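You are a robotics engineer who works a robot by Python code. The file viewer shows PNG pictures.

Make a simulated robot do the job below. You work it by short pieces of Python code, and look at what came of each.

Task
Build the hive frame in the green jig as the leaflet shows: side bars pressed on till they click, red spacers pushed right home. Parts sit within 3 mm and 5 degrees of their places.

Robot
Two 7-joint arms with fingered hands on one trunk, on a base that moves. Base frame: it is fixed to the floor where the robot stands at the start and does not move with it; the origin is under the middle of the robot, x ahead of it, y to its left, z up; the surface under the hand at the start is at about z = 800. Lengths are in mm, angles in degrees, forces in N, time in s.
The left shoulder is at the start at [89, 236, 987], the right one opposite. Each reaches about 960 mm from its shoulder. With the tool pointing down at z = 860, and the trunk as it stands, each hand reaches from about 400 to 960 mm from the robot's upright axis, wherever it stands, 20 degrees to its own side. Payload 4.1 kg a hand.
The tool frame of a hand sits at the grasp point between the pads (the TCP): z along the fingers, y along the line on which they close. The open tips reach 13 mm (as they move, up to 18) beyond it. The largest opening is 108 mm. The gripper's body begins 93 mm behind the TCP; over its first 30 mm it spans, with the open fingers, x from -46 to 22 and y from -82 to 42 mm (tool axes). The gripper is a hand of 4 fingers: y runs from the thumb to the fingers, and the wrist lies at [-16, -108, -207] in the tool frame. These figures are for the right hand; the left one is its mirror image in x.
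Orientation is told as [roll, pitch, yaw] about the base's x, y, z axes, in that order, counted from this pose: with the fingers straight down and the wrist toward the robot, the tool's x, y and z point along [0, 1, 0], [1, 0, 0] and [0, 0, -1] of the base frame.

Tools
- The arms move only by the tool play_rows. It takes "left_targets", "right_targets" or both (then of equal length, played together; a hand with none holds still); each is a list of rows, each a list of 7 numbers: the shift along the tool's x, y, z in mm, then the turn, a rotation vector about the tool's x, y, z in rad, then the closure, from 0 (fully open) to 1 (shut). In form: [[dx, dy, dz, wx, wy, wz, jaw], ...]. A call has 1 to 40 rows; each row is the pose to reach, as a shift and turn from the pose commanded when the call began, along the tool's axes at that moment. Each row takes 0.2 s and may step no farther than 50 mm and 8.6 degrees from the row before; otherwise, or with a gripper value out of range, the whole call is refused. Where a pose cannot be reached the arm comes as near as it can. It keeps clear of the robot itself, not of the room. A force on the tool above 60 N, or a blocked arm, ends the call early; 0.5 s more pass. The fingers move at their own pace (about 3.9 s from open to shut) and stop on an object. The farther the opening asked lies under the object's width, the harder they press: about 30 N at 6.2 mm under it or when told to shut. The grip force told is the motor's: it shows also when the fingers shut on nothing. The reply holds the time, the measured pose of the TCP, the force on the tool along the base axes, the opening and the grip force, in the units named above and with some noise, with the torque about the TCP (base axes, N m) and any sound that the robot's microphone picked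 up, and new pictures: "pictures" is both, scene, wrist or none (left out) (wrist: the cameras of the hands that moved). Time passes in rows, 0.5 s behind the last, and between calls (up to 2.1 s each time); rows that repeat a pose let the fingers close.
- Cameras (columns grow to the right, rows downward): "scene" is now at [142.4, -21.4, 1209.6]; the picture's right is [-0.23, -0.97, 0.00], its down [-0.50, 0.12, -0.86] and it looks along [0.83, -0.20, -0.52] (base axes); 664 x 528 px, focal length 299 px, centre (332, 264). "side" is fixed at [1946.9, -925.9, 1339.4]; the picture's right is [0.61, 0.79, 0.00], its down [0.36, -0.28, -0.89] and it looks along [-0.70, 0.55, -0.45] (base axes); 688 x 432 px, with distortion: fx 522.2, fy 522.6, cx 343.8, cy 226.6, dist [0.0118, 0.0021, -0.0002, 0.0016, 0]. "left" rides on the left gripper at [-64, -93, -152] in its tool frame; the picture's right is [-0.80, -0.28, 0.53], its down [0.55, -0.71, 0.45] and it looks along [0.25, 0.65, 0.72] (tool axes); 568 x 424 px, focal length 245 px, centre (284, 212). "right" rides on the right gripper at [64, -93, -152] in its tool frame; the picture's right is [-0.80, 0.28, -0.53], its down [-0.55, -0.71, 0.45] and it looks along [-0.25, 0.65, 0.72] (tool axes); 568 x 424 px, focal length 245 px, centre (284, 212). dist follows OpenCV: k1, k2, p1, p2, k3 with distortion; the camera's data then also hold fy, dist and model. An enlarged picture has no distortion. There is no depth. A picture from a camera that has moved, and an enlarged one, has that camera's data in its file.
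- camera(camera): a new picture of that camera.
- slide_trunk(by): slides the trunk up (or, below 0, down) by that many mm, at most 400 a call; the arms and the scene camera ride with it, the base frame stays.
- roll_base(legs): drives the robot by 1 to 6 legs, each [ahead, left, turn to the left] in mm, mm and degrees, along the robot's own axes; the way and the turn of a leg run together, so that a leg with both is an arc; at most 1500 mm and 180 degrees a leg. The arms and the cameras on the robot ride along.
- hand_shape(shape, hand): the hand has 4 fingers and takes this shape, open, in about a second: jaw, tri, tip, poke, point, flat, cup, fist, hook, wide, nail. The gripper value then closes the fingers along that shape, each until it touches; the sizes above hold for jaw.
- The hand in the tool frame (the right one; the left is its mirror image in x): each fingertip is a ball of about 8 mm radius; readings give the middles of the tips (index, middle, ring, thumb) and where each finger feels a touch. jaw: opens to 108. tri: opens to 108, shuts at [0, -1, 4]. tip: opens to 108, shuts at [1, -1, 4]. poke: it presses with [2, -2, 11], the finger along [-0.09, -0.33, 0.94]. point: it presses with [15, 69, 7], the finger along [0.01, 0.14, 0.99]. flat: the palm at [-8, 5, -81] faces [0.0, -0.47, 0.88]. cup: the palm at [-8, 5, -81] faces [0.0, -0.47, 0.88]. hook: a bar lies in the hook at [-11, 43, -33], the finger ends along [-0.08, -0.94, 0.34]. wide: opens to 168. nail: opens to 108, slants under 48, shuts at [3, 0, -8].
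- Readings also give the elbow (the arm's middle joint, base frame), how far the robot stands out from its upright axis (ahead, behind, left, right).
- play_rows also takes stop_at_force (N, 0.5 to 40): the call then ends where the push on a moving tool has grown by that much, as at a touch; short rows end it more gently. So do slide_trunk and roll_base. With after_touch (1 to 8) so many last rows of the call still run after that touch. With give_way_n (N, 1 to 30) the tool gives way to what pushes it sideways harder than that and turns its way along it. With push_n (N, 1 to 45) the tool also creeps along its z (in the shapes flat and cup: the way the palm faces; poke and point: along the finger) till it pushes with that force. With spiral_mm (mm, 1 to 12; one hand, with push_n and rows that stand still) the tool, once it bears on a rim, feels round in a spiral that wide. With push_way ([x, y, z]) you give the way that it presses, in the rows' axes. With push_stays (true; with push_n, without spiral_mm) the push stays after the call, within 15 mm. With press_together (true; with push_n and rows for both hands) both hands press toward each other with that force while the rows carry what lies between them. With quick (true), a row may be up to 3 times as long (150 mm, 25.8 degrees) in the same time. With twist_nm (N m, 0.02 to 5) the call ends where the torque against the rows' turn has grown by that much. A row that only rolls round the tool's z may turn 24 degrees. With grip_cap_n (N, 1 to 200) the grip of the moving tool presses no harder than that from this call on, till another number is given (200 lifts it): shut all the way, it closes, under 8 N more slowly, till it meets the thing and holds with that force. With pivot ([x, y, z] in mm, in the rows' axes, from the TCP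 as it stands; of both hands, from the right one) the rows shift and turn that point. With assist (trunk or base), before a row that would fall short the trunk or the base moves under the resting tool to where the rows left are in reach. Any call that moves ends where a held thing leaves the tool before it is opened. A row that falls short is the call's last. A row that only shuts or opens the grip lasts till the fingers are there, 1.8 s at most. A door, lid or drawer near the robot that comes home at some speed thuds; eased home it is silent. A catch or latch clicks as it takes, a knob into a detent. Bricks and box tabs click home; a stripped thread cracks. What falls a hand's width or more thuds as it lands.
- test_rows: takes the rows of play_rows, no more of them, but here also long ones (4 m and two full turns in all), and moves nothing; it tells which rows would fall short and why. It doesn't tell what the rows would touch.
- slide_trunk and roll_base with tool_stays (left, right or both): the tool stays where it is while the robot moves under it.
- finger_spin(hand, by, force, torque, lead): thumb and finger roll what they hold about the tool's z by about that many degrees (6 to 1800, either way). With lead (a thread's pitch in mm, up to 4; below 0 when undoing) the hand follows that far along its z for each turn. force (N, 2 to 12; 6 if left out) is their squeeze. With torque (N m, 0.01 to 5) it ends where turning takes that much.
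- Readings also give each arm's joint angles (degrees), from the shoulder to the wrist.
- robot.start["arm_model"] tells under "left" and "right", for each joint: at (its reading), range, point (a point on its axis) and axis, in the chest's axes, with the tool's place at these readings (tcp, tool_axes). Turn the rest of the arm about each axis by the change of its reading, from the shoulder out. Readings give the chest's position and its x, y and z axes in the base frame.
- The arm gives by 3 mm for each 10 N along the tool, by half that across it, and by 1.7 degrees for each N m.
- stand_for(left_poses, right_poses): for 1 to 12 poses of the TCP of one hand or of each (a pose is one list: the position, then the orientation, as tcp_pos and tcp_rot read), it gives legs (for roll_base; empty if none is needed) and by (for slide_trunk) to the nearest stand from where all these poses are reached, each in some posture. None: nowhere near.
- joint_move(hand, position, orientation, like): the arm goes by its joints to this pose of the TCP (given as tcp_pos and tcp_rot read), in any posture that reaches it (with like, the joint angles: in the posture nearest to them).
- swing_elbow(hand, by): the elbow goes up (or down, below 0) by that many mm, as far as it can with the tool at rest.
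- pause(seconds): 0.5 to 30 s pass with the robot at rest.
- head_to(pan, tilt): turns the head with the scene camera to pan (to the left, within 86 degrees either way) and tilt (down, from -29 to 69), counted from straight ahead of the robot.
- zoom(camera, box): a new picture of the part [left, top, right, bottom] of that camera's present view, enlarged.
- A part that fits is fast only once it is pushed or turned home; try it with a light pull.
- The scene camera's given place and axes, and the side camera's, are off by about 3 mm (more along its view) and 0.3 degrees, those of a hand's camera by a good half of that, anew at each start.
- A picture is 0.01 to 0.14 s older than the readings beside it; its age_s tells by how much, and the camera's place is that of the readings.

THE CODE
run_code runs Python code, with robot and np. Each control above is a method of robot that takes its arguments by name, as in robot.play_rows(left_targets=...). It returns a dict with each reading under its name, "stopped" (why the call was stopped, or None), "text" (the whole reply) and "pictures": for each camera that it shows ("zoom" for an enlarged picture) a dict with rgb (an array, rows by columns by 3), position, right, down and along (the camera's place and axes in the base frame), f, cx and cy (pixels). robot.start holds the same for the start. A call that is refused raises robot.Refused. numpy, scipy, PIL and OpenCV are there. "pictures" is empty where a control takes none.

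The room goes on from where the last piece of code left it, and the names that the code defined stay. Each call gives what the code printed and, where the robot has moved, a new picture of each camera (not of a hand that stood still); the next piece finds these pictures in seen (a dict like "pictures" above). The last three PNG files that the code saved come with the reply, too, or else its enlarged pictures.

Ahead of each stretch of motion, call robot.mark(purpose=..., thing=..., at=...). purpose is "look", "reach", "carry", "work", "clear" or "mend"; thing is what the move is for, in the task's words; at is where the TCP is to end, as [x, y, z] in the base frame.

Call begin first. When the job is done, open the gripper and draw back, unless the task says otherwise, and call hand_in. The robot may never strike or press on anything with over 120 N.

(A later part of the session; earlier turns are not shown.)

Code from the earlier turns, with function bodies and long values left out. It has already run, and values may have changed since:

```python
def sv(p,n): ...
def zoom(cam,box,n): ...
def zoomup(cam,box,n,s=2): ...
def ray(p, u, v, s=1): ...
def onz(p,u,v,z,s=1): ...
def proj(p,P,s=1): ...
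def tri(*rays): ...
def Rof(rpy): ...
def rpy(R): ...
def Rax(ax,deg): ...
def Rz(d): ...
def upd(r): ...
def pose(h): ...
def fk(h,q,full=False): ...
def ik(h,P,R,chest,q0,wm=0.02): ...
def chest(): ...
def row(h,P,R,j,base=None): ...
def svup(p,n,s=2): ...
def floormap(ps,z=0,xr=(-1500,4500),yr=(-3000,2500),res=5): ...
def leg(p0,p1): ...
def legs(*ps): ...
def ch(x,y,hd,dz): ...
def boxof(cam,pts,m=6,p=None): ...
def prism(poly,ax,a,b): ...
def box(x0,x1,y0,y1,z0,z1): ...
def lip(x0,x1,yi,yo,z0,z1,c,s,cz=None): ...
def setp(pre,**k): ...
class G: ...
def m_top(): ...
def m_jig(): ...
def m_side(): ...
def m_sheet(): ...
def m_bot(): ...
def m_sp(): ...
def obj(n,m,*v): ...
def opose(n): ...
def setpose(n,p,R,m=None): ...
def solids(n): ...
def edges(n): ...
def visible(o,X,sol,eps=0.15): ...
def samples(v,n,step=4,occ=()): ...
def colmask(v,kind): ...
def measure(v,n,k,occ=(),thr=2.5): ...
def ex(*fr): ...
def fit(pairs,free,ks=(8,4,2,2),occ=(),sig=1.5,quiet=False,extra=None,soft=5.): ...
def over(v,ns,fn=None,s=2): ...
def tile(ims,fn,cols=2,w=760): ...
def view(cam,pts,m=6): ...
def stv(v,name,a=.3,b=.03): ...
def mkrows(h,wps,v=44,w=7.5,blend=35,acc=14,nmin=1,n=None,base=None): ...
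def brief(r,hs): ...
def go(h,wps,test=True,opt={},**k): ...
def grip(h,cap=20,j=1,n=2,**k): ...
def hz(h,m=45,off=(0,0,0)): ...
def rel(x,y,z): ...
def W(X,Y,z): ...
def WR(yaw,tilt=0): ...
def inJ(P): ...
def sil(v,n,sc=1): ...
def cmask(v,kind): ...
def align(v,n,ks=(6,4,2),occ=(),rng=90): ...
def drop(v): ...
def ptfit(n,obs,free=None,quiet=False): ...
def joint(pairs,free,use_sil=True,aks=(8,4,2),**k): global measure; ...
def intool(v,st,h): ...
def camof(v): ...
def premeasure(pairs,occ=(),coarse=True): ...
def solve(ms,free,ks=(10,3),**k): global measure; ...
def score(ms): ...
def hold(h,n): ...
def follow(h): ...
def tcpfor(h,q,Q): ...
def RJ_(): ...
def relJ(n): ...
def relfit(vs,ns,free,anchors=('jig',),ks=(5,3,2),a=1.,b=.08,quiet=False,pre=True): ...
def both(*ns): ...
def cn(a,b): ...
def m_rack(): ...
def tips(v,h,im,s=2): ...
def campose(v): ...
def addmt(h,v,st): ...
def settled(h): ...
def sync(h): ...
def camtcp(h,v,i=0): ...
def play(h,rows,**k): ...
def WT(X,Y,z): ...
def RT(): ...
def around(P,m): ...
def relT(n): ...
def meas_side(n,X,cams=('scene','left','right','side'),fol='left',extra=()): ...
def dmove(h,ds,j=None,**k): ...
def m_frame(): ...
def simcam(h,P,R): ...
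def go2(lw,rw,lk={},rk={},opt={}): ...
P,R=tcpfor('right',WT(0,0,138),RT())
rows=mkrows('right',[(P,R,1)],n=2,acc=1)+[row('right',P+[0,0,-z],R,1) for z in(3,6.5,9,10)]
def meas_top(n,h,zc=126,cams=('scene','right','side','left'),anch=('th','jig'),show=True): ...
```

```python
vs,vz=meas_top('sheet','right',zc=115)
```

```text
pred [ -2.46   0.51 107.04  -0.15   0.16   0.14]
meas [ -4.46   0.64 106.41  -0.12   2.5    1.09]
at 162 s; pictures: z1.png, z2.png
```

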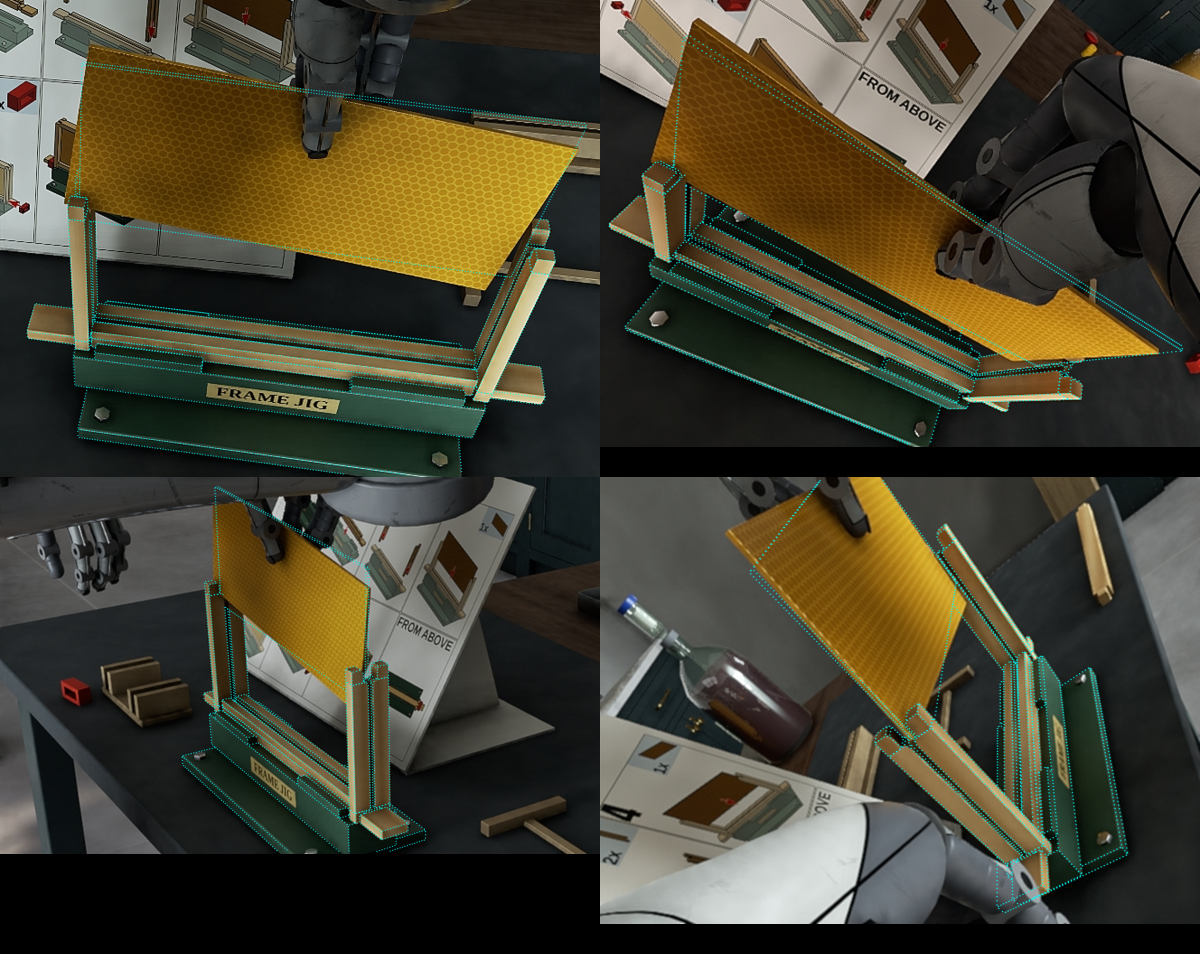

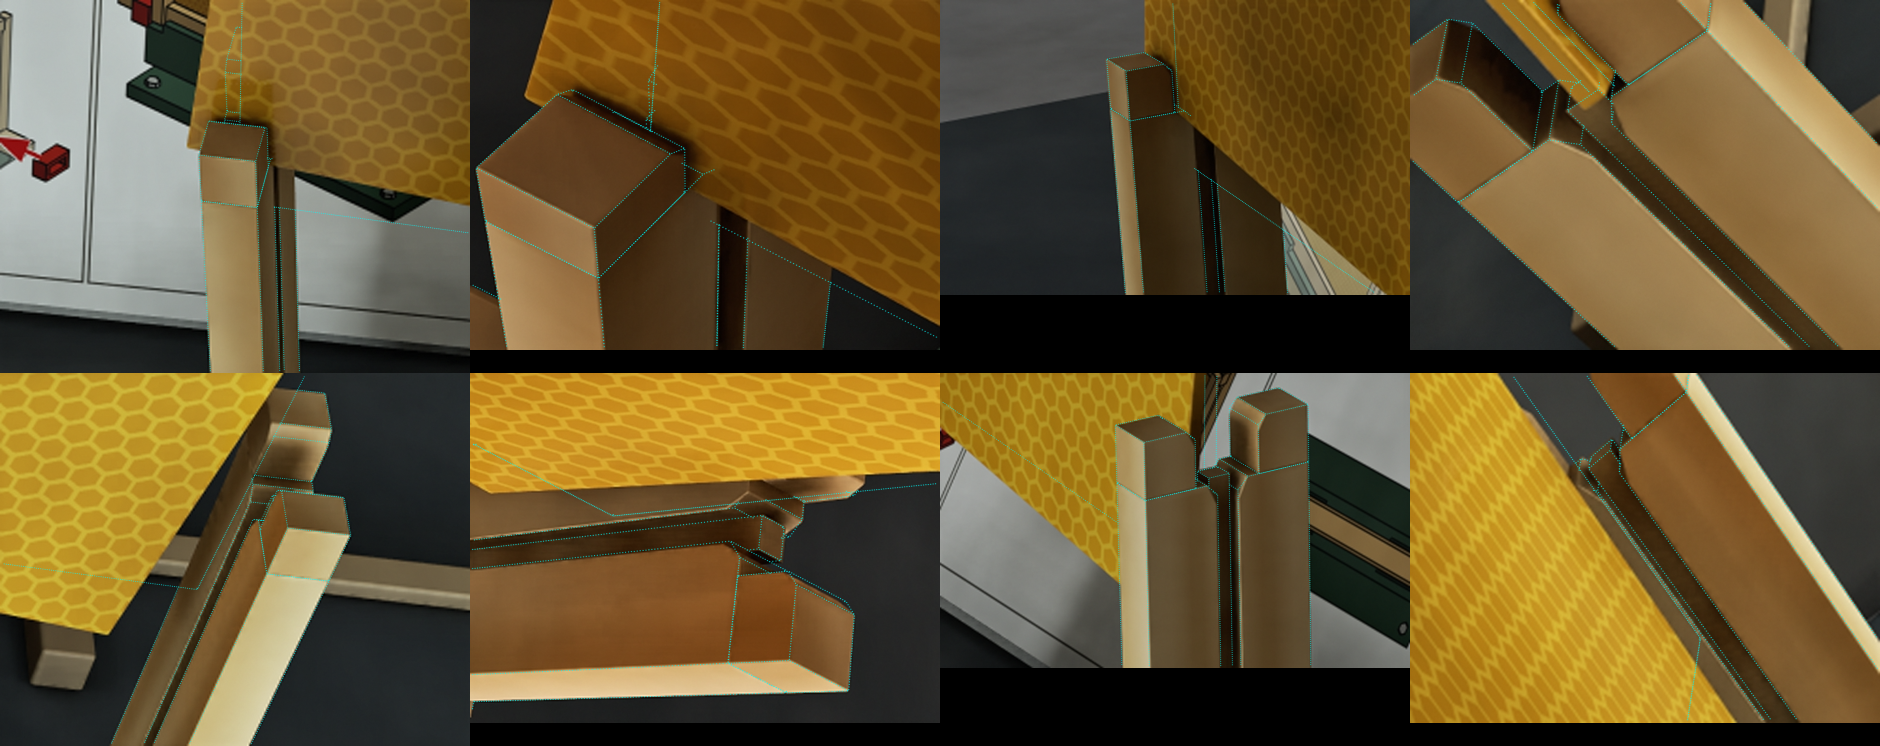

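```python
follow('right');q,Q=opose('sheet');g=q+Q@[0,0,90];Q2=Q@Rax([0,1,0],8.3);setpose('sheet',g-Q2@[0,0,90],Q2)
relfit(vs,['sheet'],ex('sheet'),anchors=('th','jig'),a=1.5);print(relT('sheet'))
fit([(v,m) for v in vs for m in('sheet','th','jig')],ex('sheet','th:x,y,rz',*set(v['st'] for v in vs)),ks=(4,2),occ=('sheet','th','jig'),quiet=True);print(relJ('th'),relT('sheet'))
tile([over(v,('sheet','th','jig')) for v in vs],'z1.png',w=600)
q,Q=opose('sheet');print('grip point',inJ(q+Q@[0,0,90]))
```

```text
scene/sheet:506:0.25 scene/th:1465:0.25 scene/jig:692:0.25 right/sheet:380:0.25 right/th:1075:0.50 right/jig:429:0.50 side/sheet:179:0.25 side/th:923:0.25 side/jig:264:0.25 left/sheet:219:0.25 left/th:925:0.50 left/jig:273:0.25
s23left [ 0.27  1.81  0.23 -0.12 -0.05  0.03]
s23right [ 0.85  0.28  1.18 -0.06 -0.04  0.  ]
s23scene [ 0.4   0.03  0.14 -0.01 -0.02  0.04]
s23side [-0.02  0.08  0.03 -0.    0.    0.01]
sheet in jig frame [-13.07  -1.57 951.67  -0.17   8.85   1.7 ]
[-14.24  -0.95 106.67  -0.17   8.85   1.81]
[  0.97  -0.56 845.     0.     0.    -0.03] [-14.26  -0.97 106.67  -0.18   8.83   1.78]
grip point [   0.51   -0.82 1040.61]
at 162 s; pictures: z1.png
```

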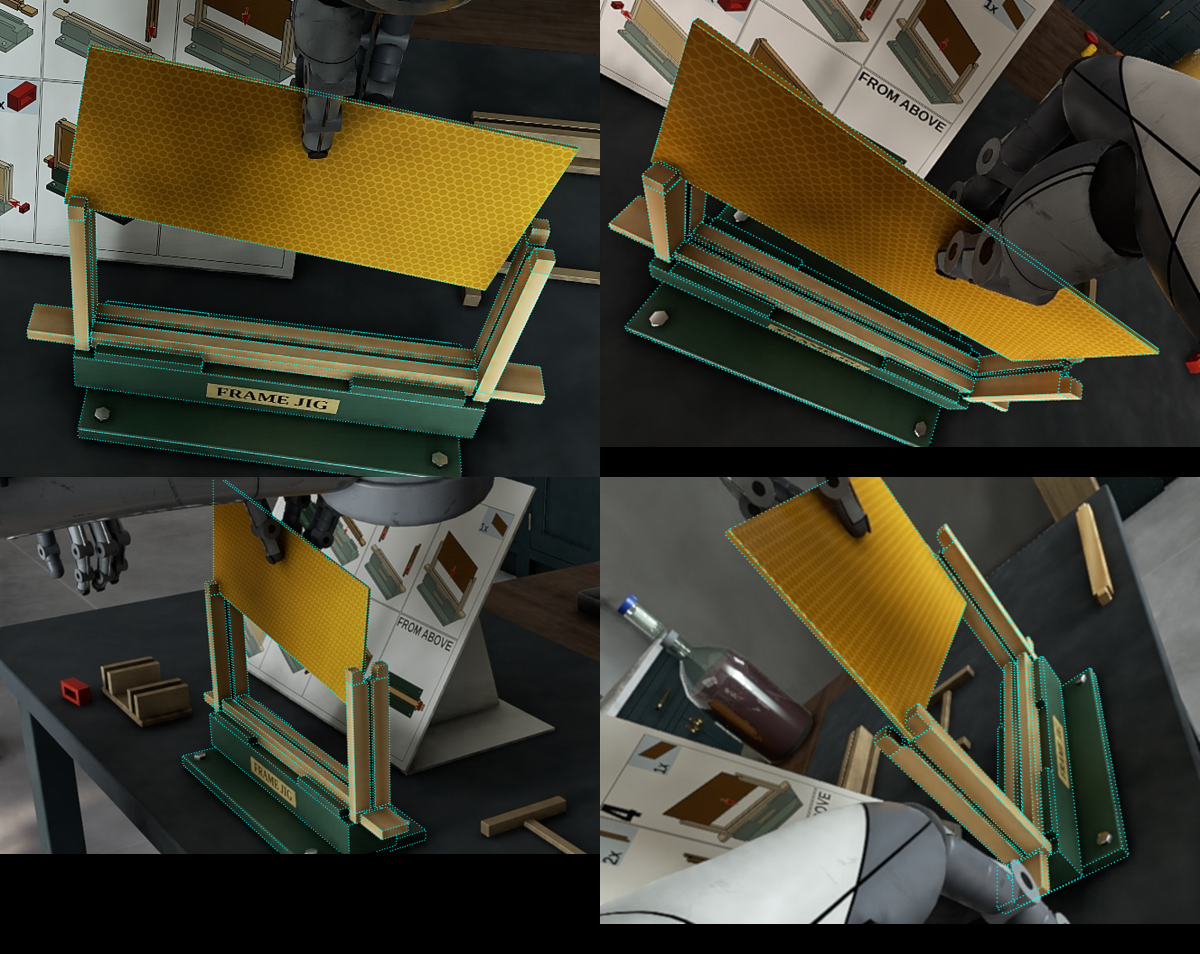

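```python
hold('right','sheet')
def sh(X,z,t,Y=0): return (*tcpfor('right',WT(X,Y,z),RT()@Rax([0,1,0],t)),1)
robot.mark(purpose='mend',thing='foundation sheet',at=list(sh(-1.5,134,2.5)[0]))
CM={}
_play=play
def play(h,rows,**k):
    p,R=pose(h);want=p+R@np.array(rows[-1][:3]);r=_play(h,rows,**k);print('   reading minus asked (jig axes)',RJ_().T@(pose(h)[0]-want));return r
r=go('right',[sh(-9,130,4),sh(-6,134.5,2.5),sh(-1.5,134,2.5)],v=14,acc=6,blend=3)
```

```text
t: 163.1 | right_tcp_pos: [1065.3, -388.3, 1076.0] | right_tcp_rot: [-6.2, -1.0, 82.3] | right_force: [-0.5, -0.1, -0.3] | right_moment: [0.01, 0.0, 0.01] | right_grip_width: 0.0 | right_grip_force: 12.1 | right_fingertips: [[10.0, 4.6, 4.9], [-9.6, 8.1, 4.3], [-26.5, 6.4, 0.2], [1.1, -8.4, 3.8]] | right_touch: [[9.7, -0.2, 4.1], [-11.2, 0.7, 4.1], [-27.1, 2.0, -0.5], [1.3, -3.3, 3.8]] | stopped: None
   tcp in jig [   2.62    1.4  1076.  ]
   reading minus asked (jig axes) [0.35 0.68 1.28]
at 163 s; pictures: scene, right, side
```

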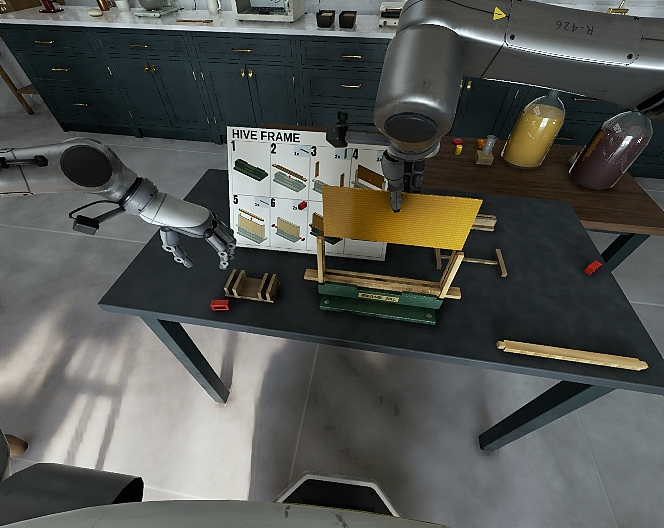

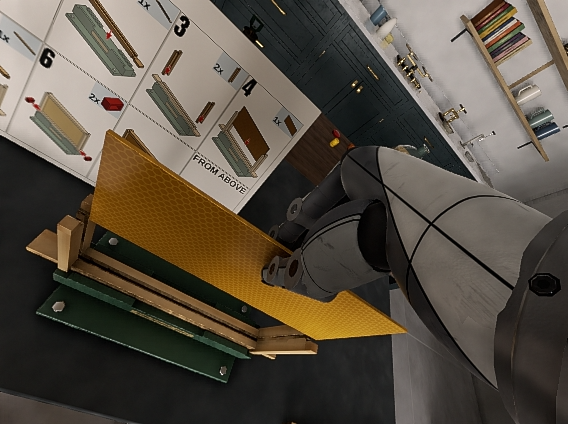

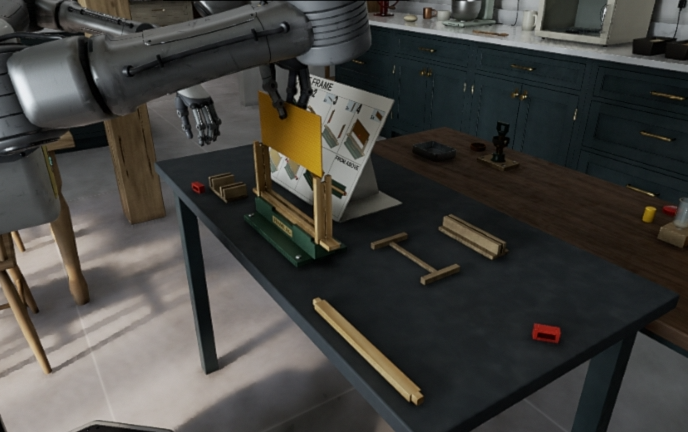

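```python
def sheet_init():
    follow('right');v=view('scene',both('sheet'),m=15);q,Q=opose('sheet');g=q+Q@[0,0,90];c=cmask(v,'yellow')*2.-1;best=None
    for a in np.arange(-8,8.1,.5):
        Q2=Q@Rax([0,1,0],a);setpose('sheet',g-Q2@[0,0,90],Q2);s=(sil(v,'sheet')*c).sum()
        if best is None or s>best[0]: best=(s,a,g-Q2@[0,0,90],Q2)
    setpose('sheet',*best[2:]);print('pivoted by',best[1],relT('sheet'))
sheet_init();vs,vz=meas_top('sheet',None)
```

```text
pivoted by -3.0 [  3.88   1.05 135.2    0.23  -0.7   -0.17]
meas [  4.37  -1.01 133.84  -0.18  -0.78  -0.42]
at 163 s; pictures: z1.png, z2.png
```

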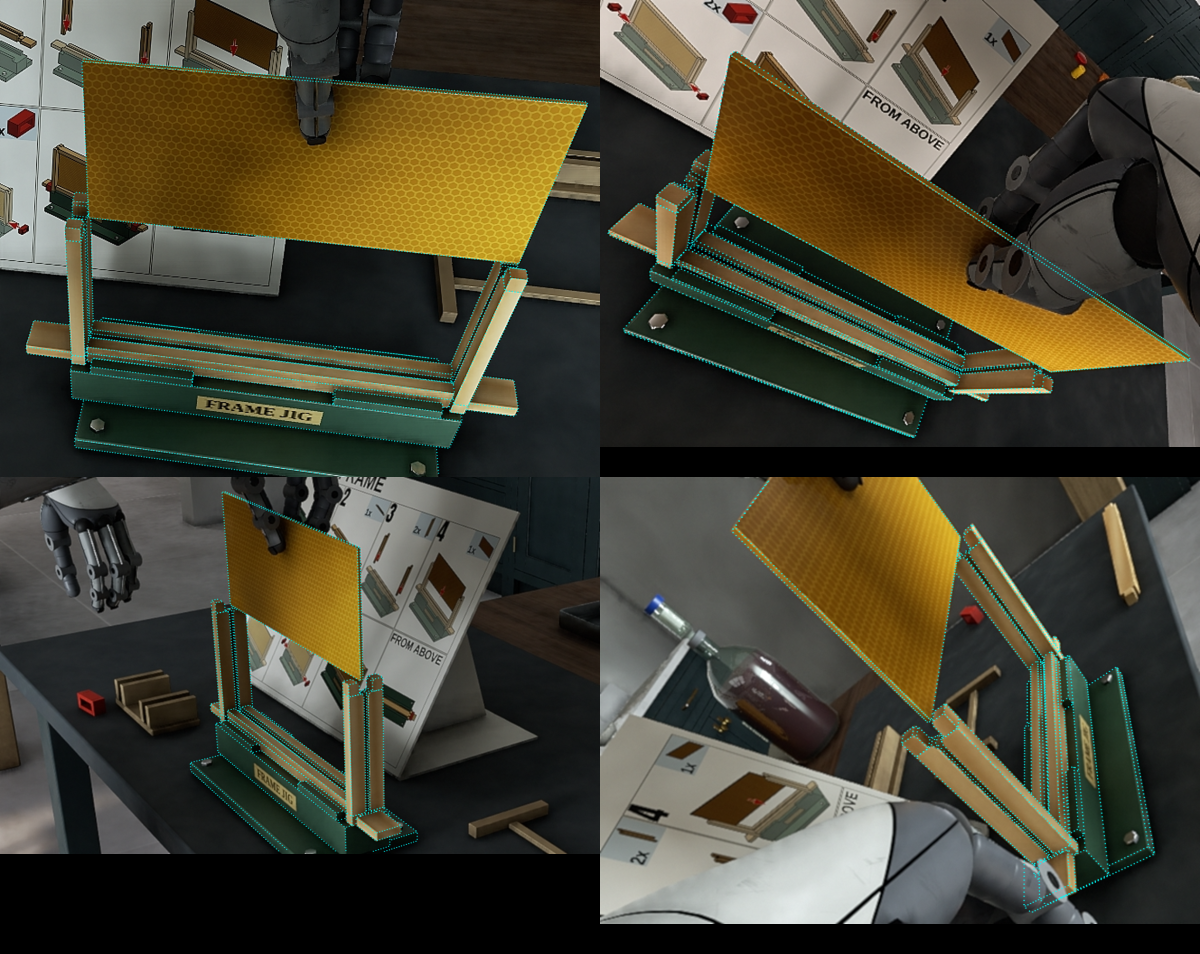

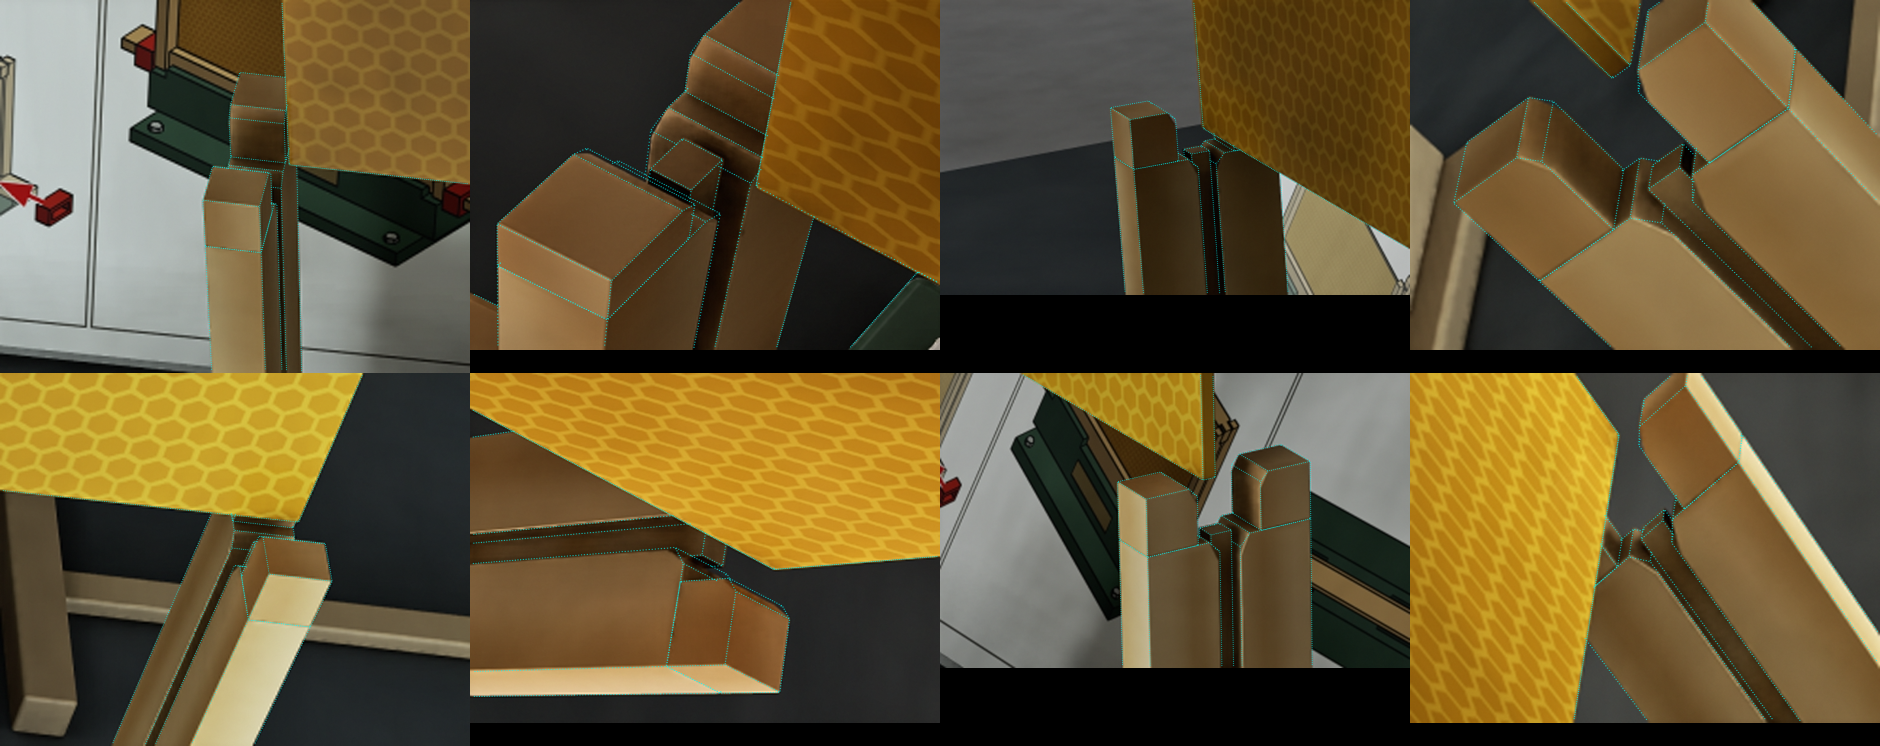

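```python
hold('right','sheet')
robot.mark(purpose='work',thing='foundation sheet',at=list(sh(0,9.5,0)[0]))
rows=[row('right',*sh(*a)) for a in [(2.5,133,-1.2),(1,131,-1.6),(1,128.5,-1.6),(1,126.5,-1.6),(1,125,-1.6)]]
r=play('right',rows)
```

```text
t: 164.3 | right_tcp_pos: [1060.4, -387.8, 1065.4] | right_tcp_rot: [-7.2, -1.0, 82.8] | right_force: [-0.1, 0.5, -1.4] | right_moment: [0.0, -0.01, -0.02] | right_grip_width: 0.0 | right_grip_force: 11.7 | right_fingertips: [[10.0, 4.6, 4.9], [-9.6, 8.1, 4.3], [-26.5, 6.4, 0.2], [1.1, -8.4, 3.8]] | right_touch: [[8.6, -0.3, 5.8], [-11.4, 1.1, 4.3], [-27.2, 2.3, 1.2], [1.1, -3.7, 3.2]] | stopped: None
   tcp in jig [  -2.3     1.47 1065.4 ]
   reading minus asked (jig axes) [-0.15 -0.62 -1.72]
at 164 s; pictures: scene, right, side
```

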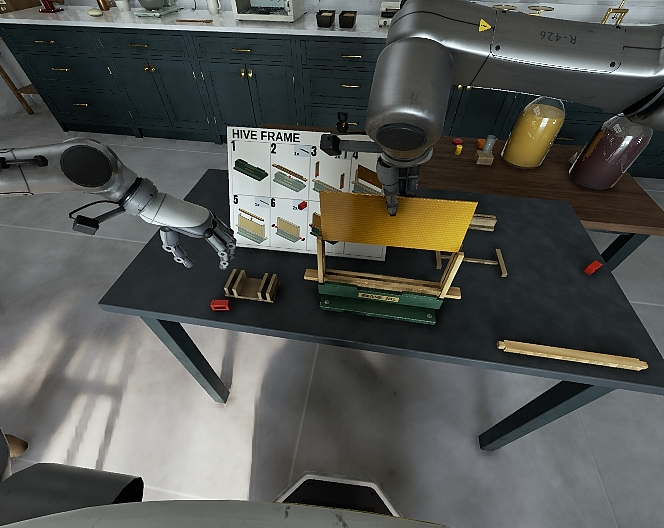

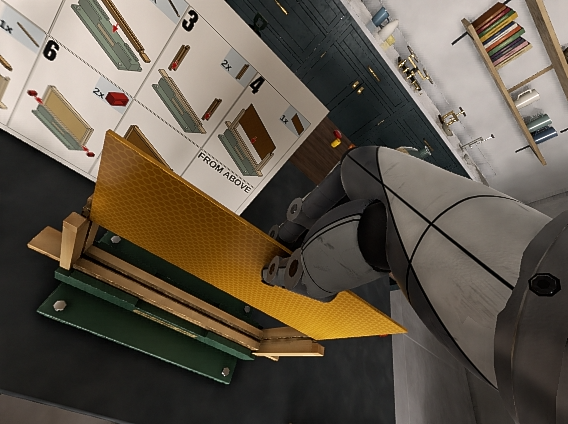

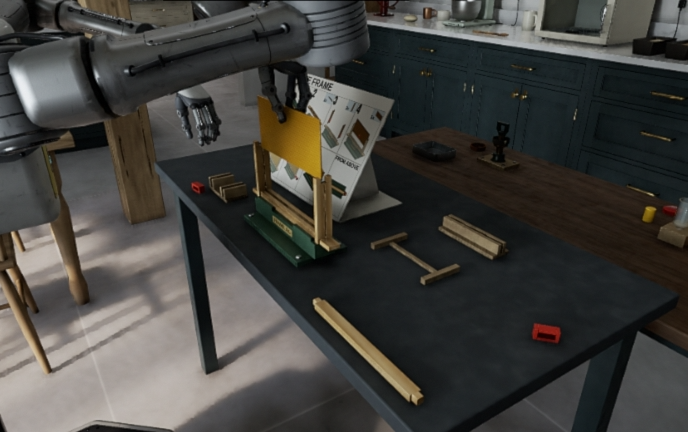

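```python
sheet_init();vs,vz=meas_top('sheet',None)
```

```text
pivoted by 0.5 [  0.38  -0.98 123.28  -0.22  -1.28   0.06]
meas [  0.65  -0.56 124.69  -0.19  -1.67  -0.06]
at 164 s; pictures: z1.png, z2.png
```

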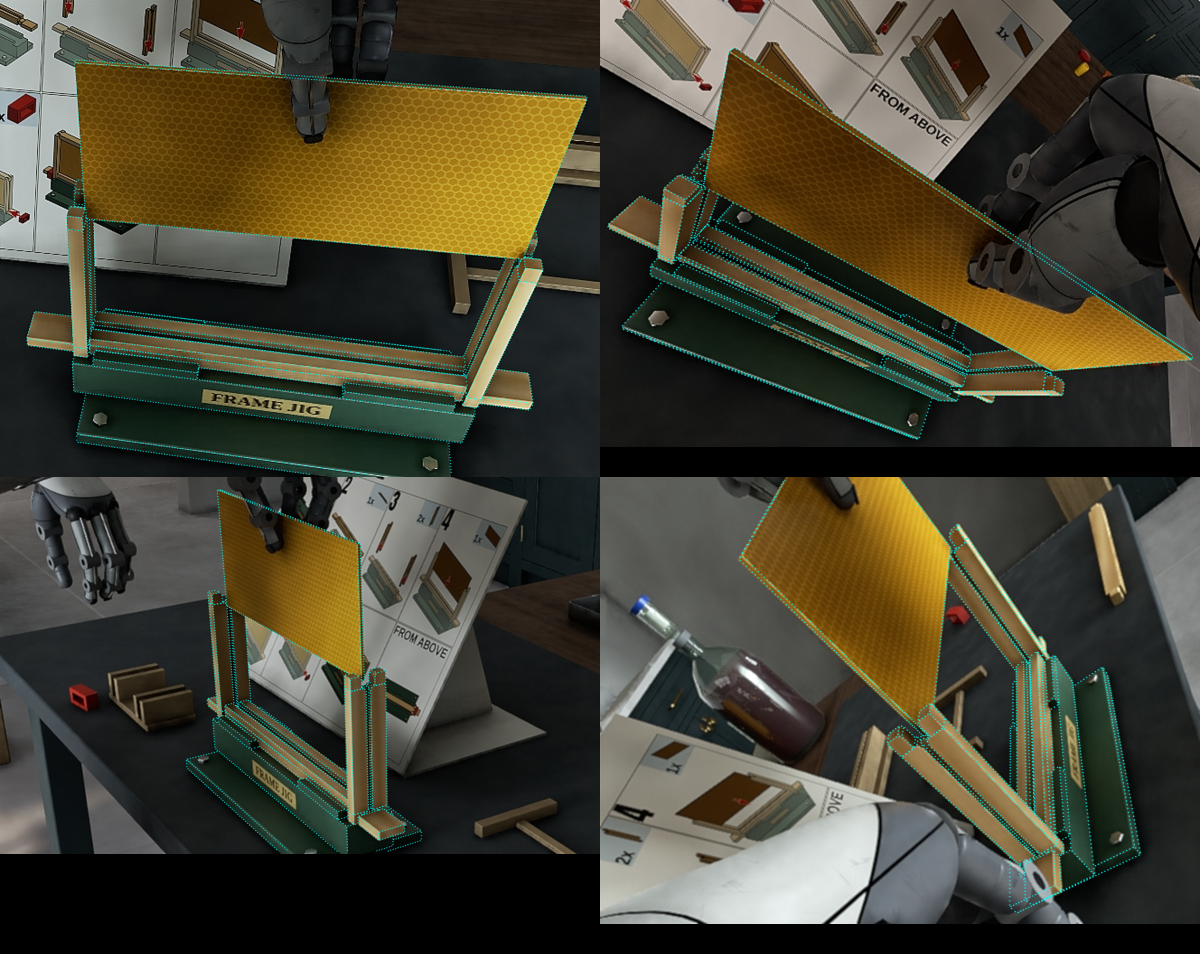

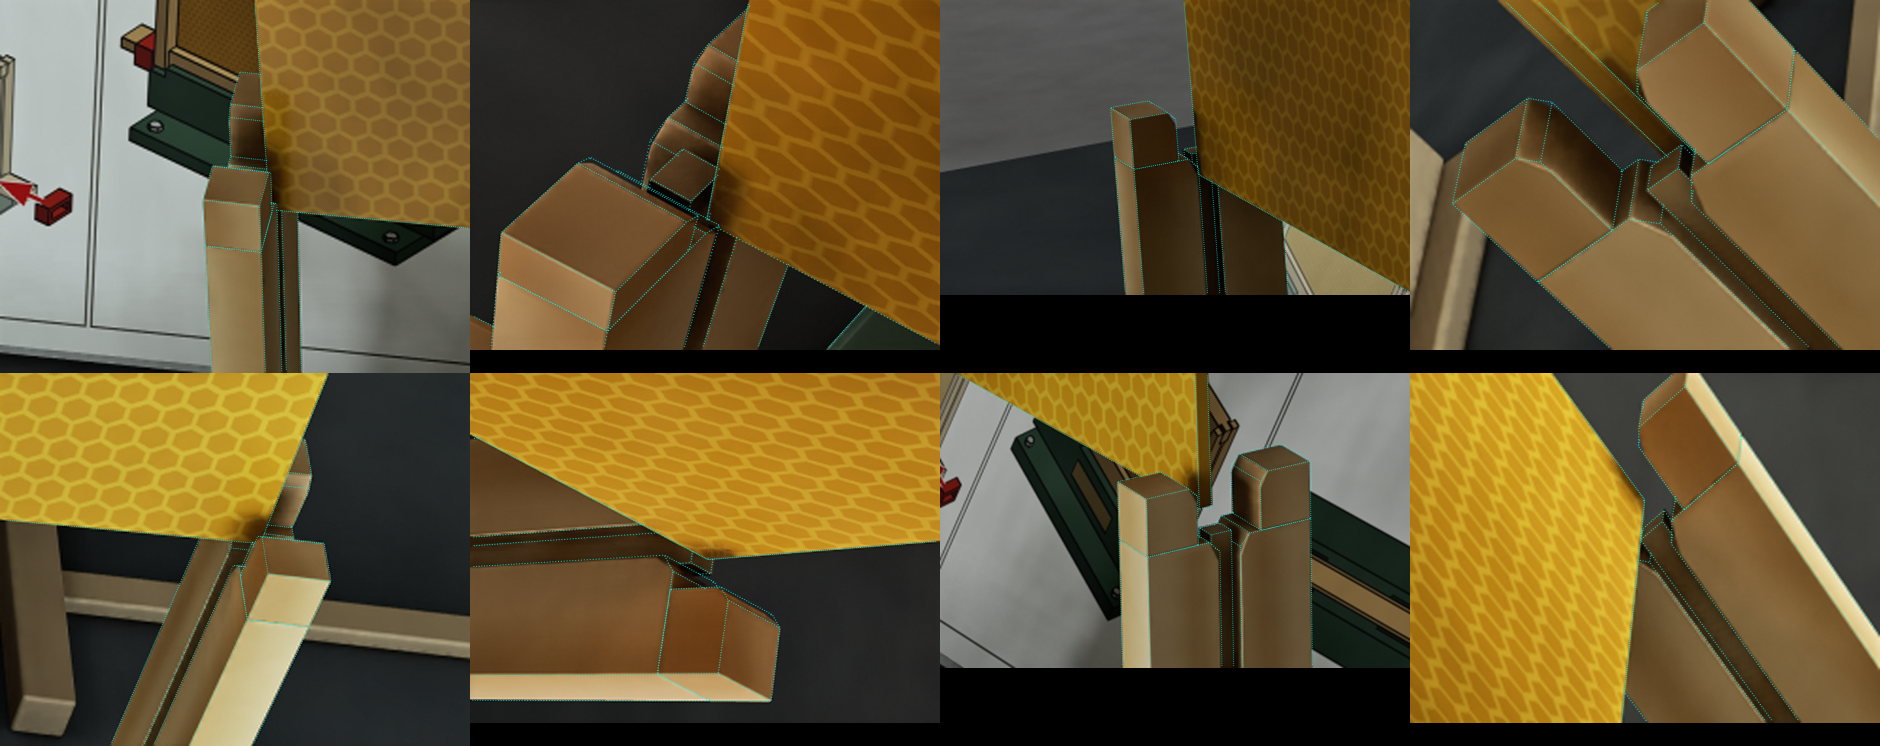

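```python
hold('right','sheet')
rows=[row('right',*sh(*a)) for a in [(-.4,124,-1.6),(-1,122.5,-1.6),(-1,120.5,-1.6),(-1,118.5,-1.5),(-.8,116,-1.1),(-.5,113,-.5),(-.3,110,0)]]
r=play('right',rows)
```

```text
t: 166.0 | right_tcp_pos: [1062.0, -387.3, 1051.5] | right_tcp_rot: [-5.4, -1.4, 82.6] | right_force: [-0.2, -1.6, -1.6] | right_moment: [0.02, 0.0, 0.0] | right_grip_width: 0.0 | right_grip_force: 12.7 | right_fingertips: [[10.0, 4.6, 4.9], [-9.6, 8.1, 4.3], [-26.5, 6.4, 0.2], [1.1, -8.4, 3.8]] | right_touch: [[8.9, 0.1, 4.9], [-11.3, 1.3, 4.5], [-27.0, 2.6, -0.2], [0.5, -2.7, 3.9]] | stopped: None
   tcp in jig [  -0.75    2.11 1051.5 ]
   reading minus asked (jig axes) [-0.28  0.4   0.71]
at 166 s; pictures: scene, right, side
```

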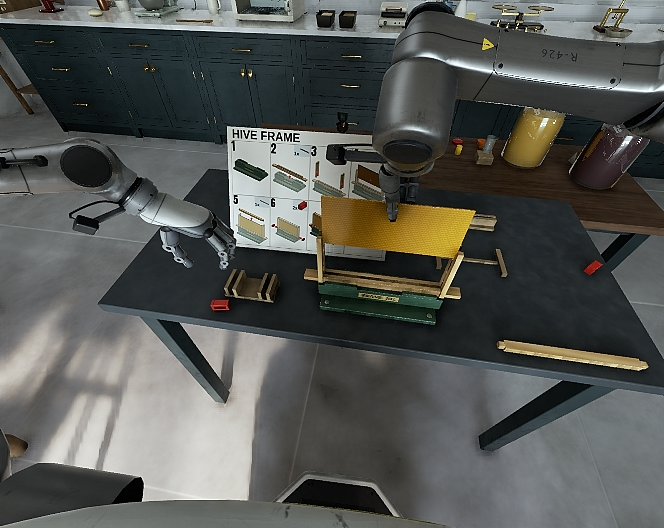

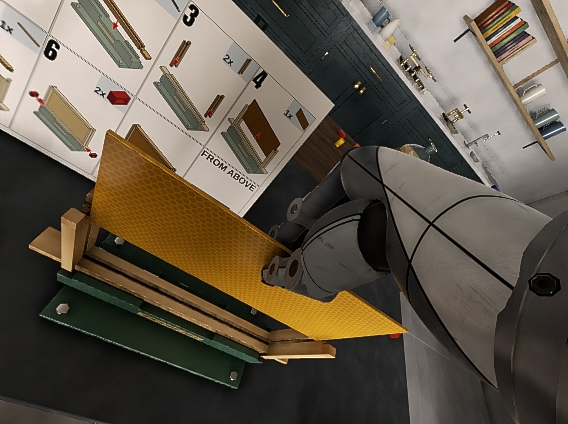

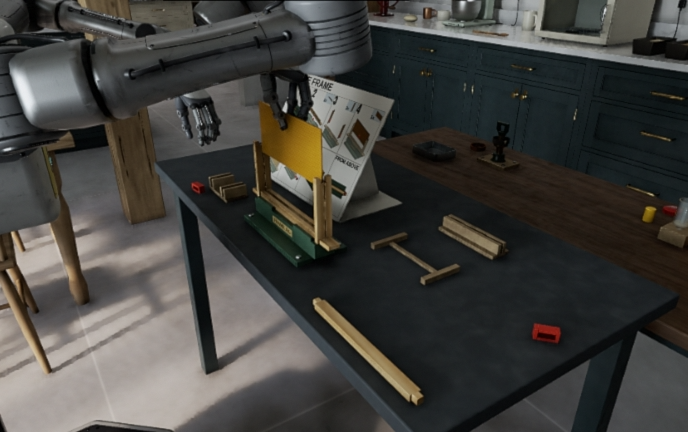

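```python
sheet_init();vs,vz=meas_top('sheet',None,zc=118)
```

```text
pivoted by -0.5 [  0.     0.86 110.7    0.28  -0.38  -0.23]
meas [  0.76   0.46 110.73  -0.23  -0.12   0.02]
at 166 s; pictures: z1.png, z2.png
```

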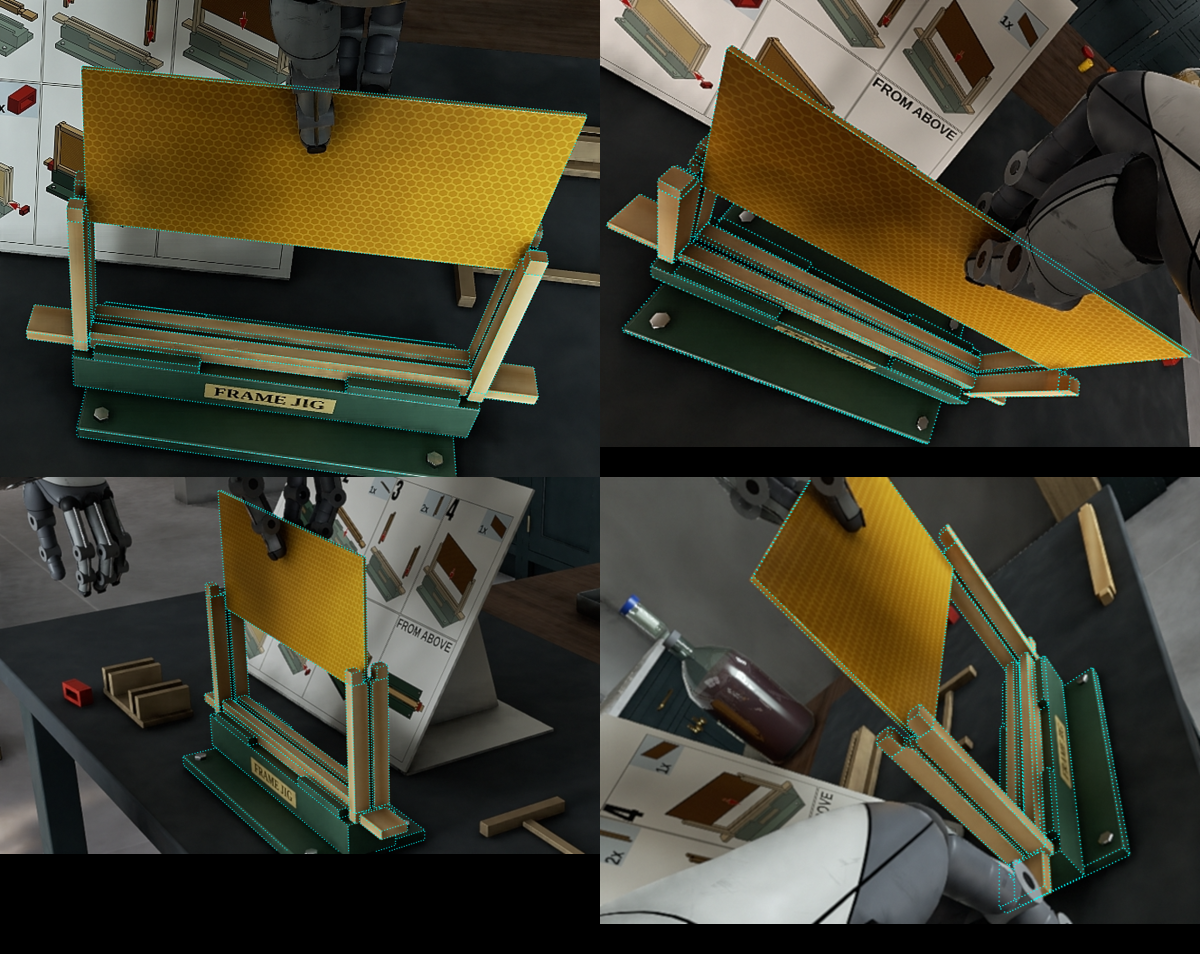

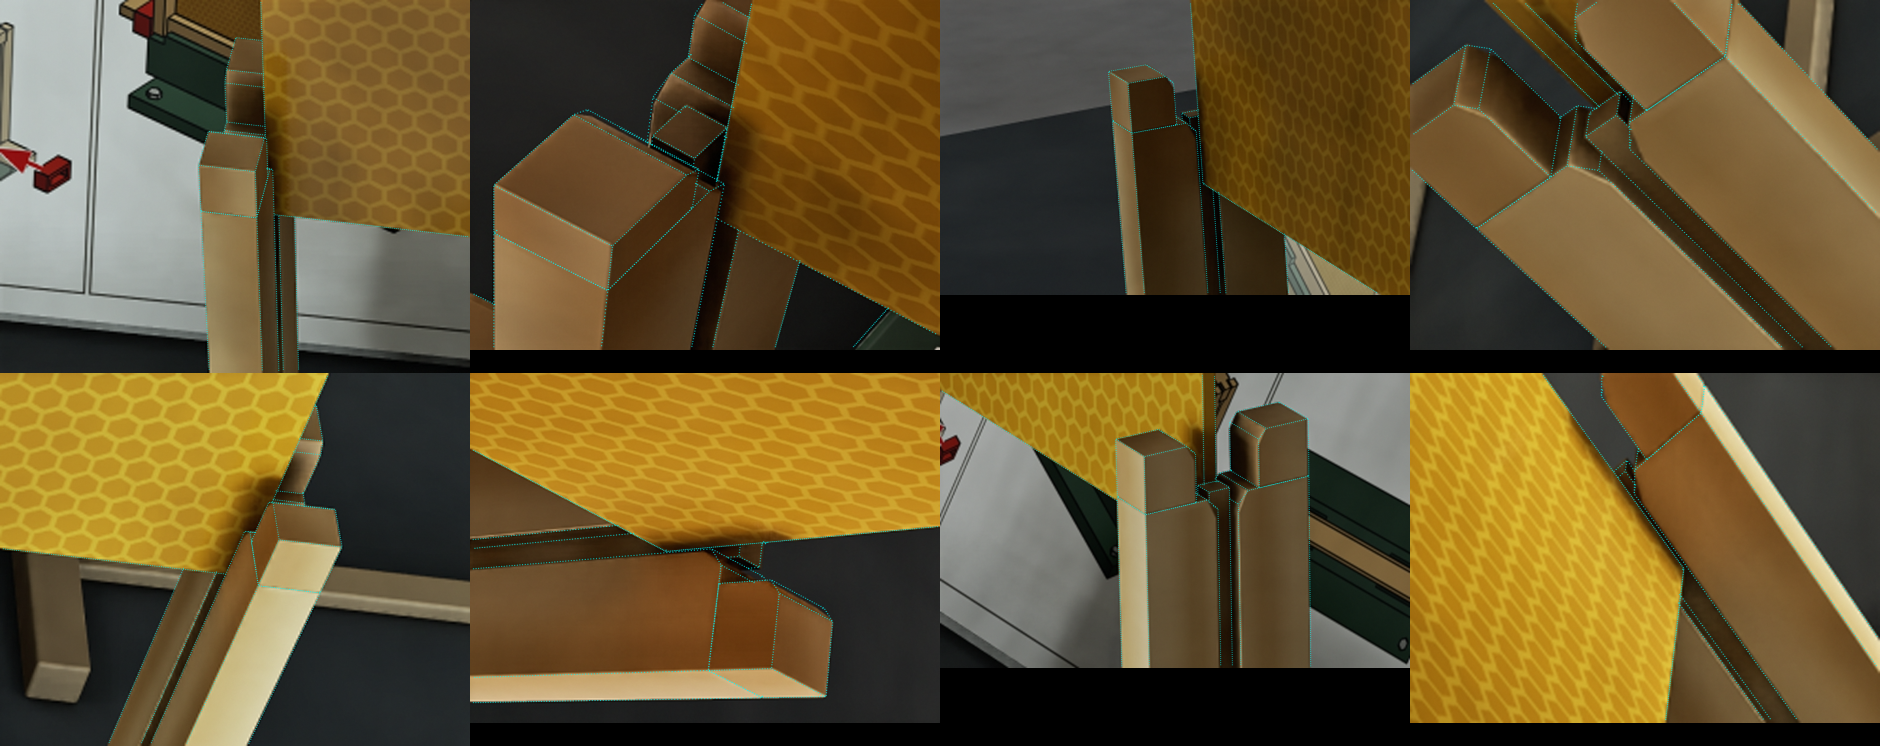

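```python
hold('right','sheet')
zs=list(np.arange(107,20,-5.))+[18.5,15.5,13,11,9.5,8.3]
rows=[row('right',*sh(-.2,z,0,-.1)) for z in zs]
r=play('right',rows,stop_at_force=4)
```

```text
t: 171.4 | right_tcp_pos: [1060.6, -389.0, 950.2] | right_tcp_rot: [-5.3, -1.3, 82.6] | right_force: [0.4, -0.3, 0.4] | right_moment: [0.02, 0.02, -0.01] | right_grip_width: 0.0 | right_grip_force: 11.9 | right_fingertips: [[10.3, 3.9, 5.4], [-10.7, 7.0, 4.4], [-26.5, 6.4, 0.2], [1.3, -8.2, 3.9]] | right_touch: [[9.6, -1.2, 3.5], [-11.1, 1.0, 4.6], [-27.6, 1.6, 0.1], [1.6, -2.7, 4.4]] | stopped: None
   tcp in jig [ -2.    0.3 950.2]
   reading minus asked (jig axes) [-0.49 -0.87  1.11]
at 171 s; pictures: scene, right, side
```

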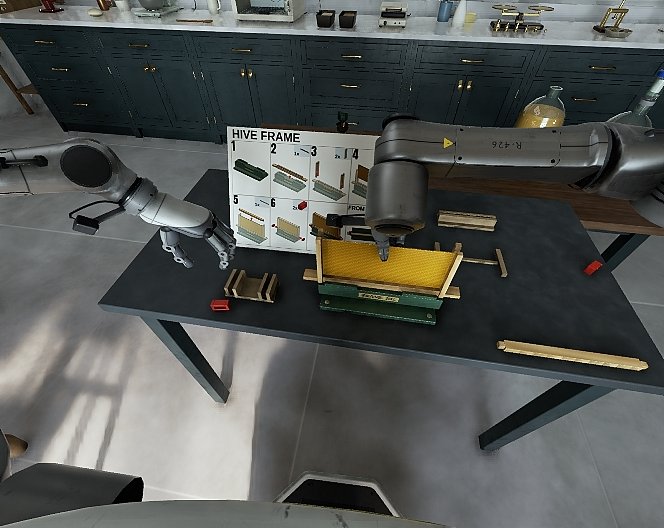

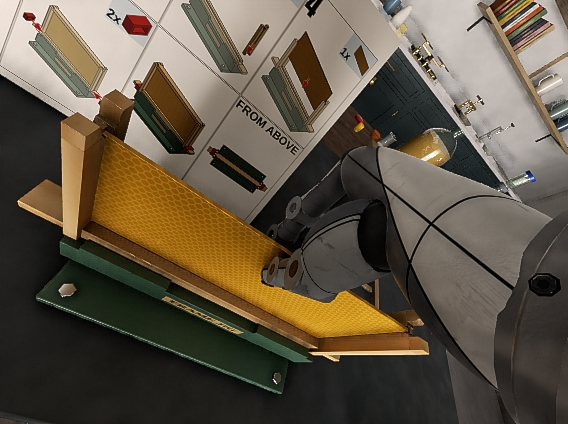

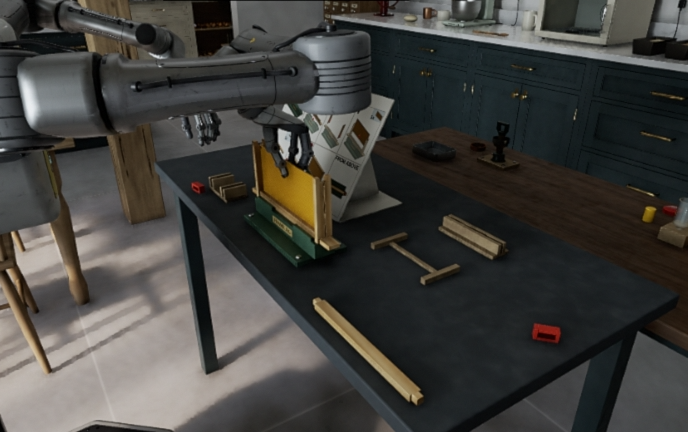

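```python
vs,vz=meas_top('sheet','right',zc=122)
fit([(v,m) for v in vs+vz for m in('sheet','th','jig')],ex('sheet','th:x,y,rz',*set(v['st'] for v in vs)),ks=(4,2),occ=('sheet','th','jig'),quiet=True);print(relJ('th'),relT('sheet'))
```

```text
pred [-0.67 -1.51  9.43 -0.33 -0.01  0.02]
meas [ -0.65 -24.33  11.02 -12.53   0.53   0.61]
[ -0.94  -0.99 845.     0.     0.     0.11] [ -0.58 -21.23  10.54 -10.88   0.44   0.55]
at 171 s; pictures: z1.png, z2.png
```

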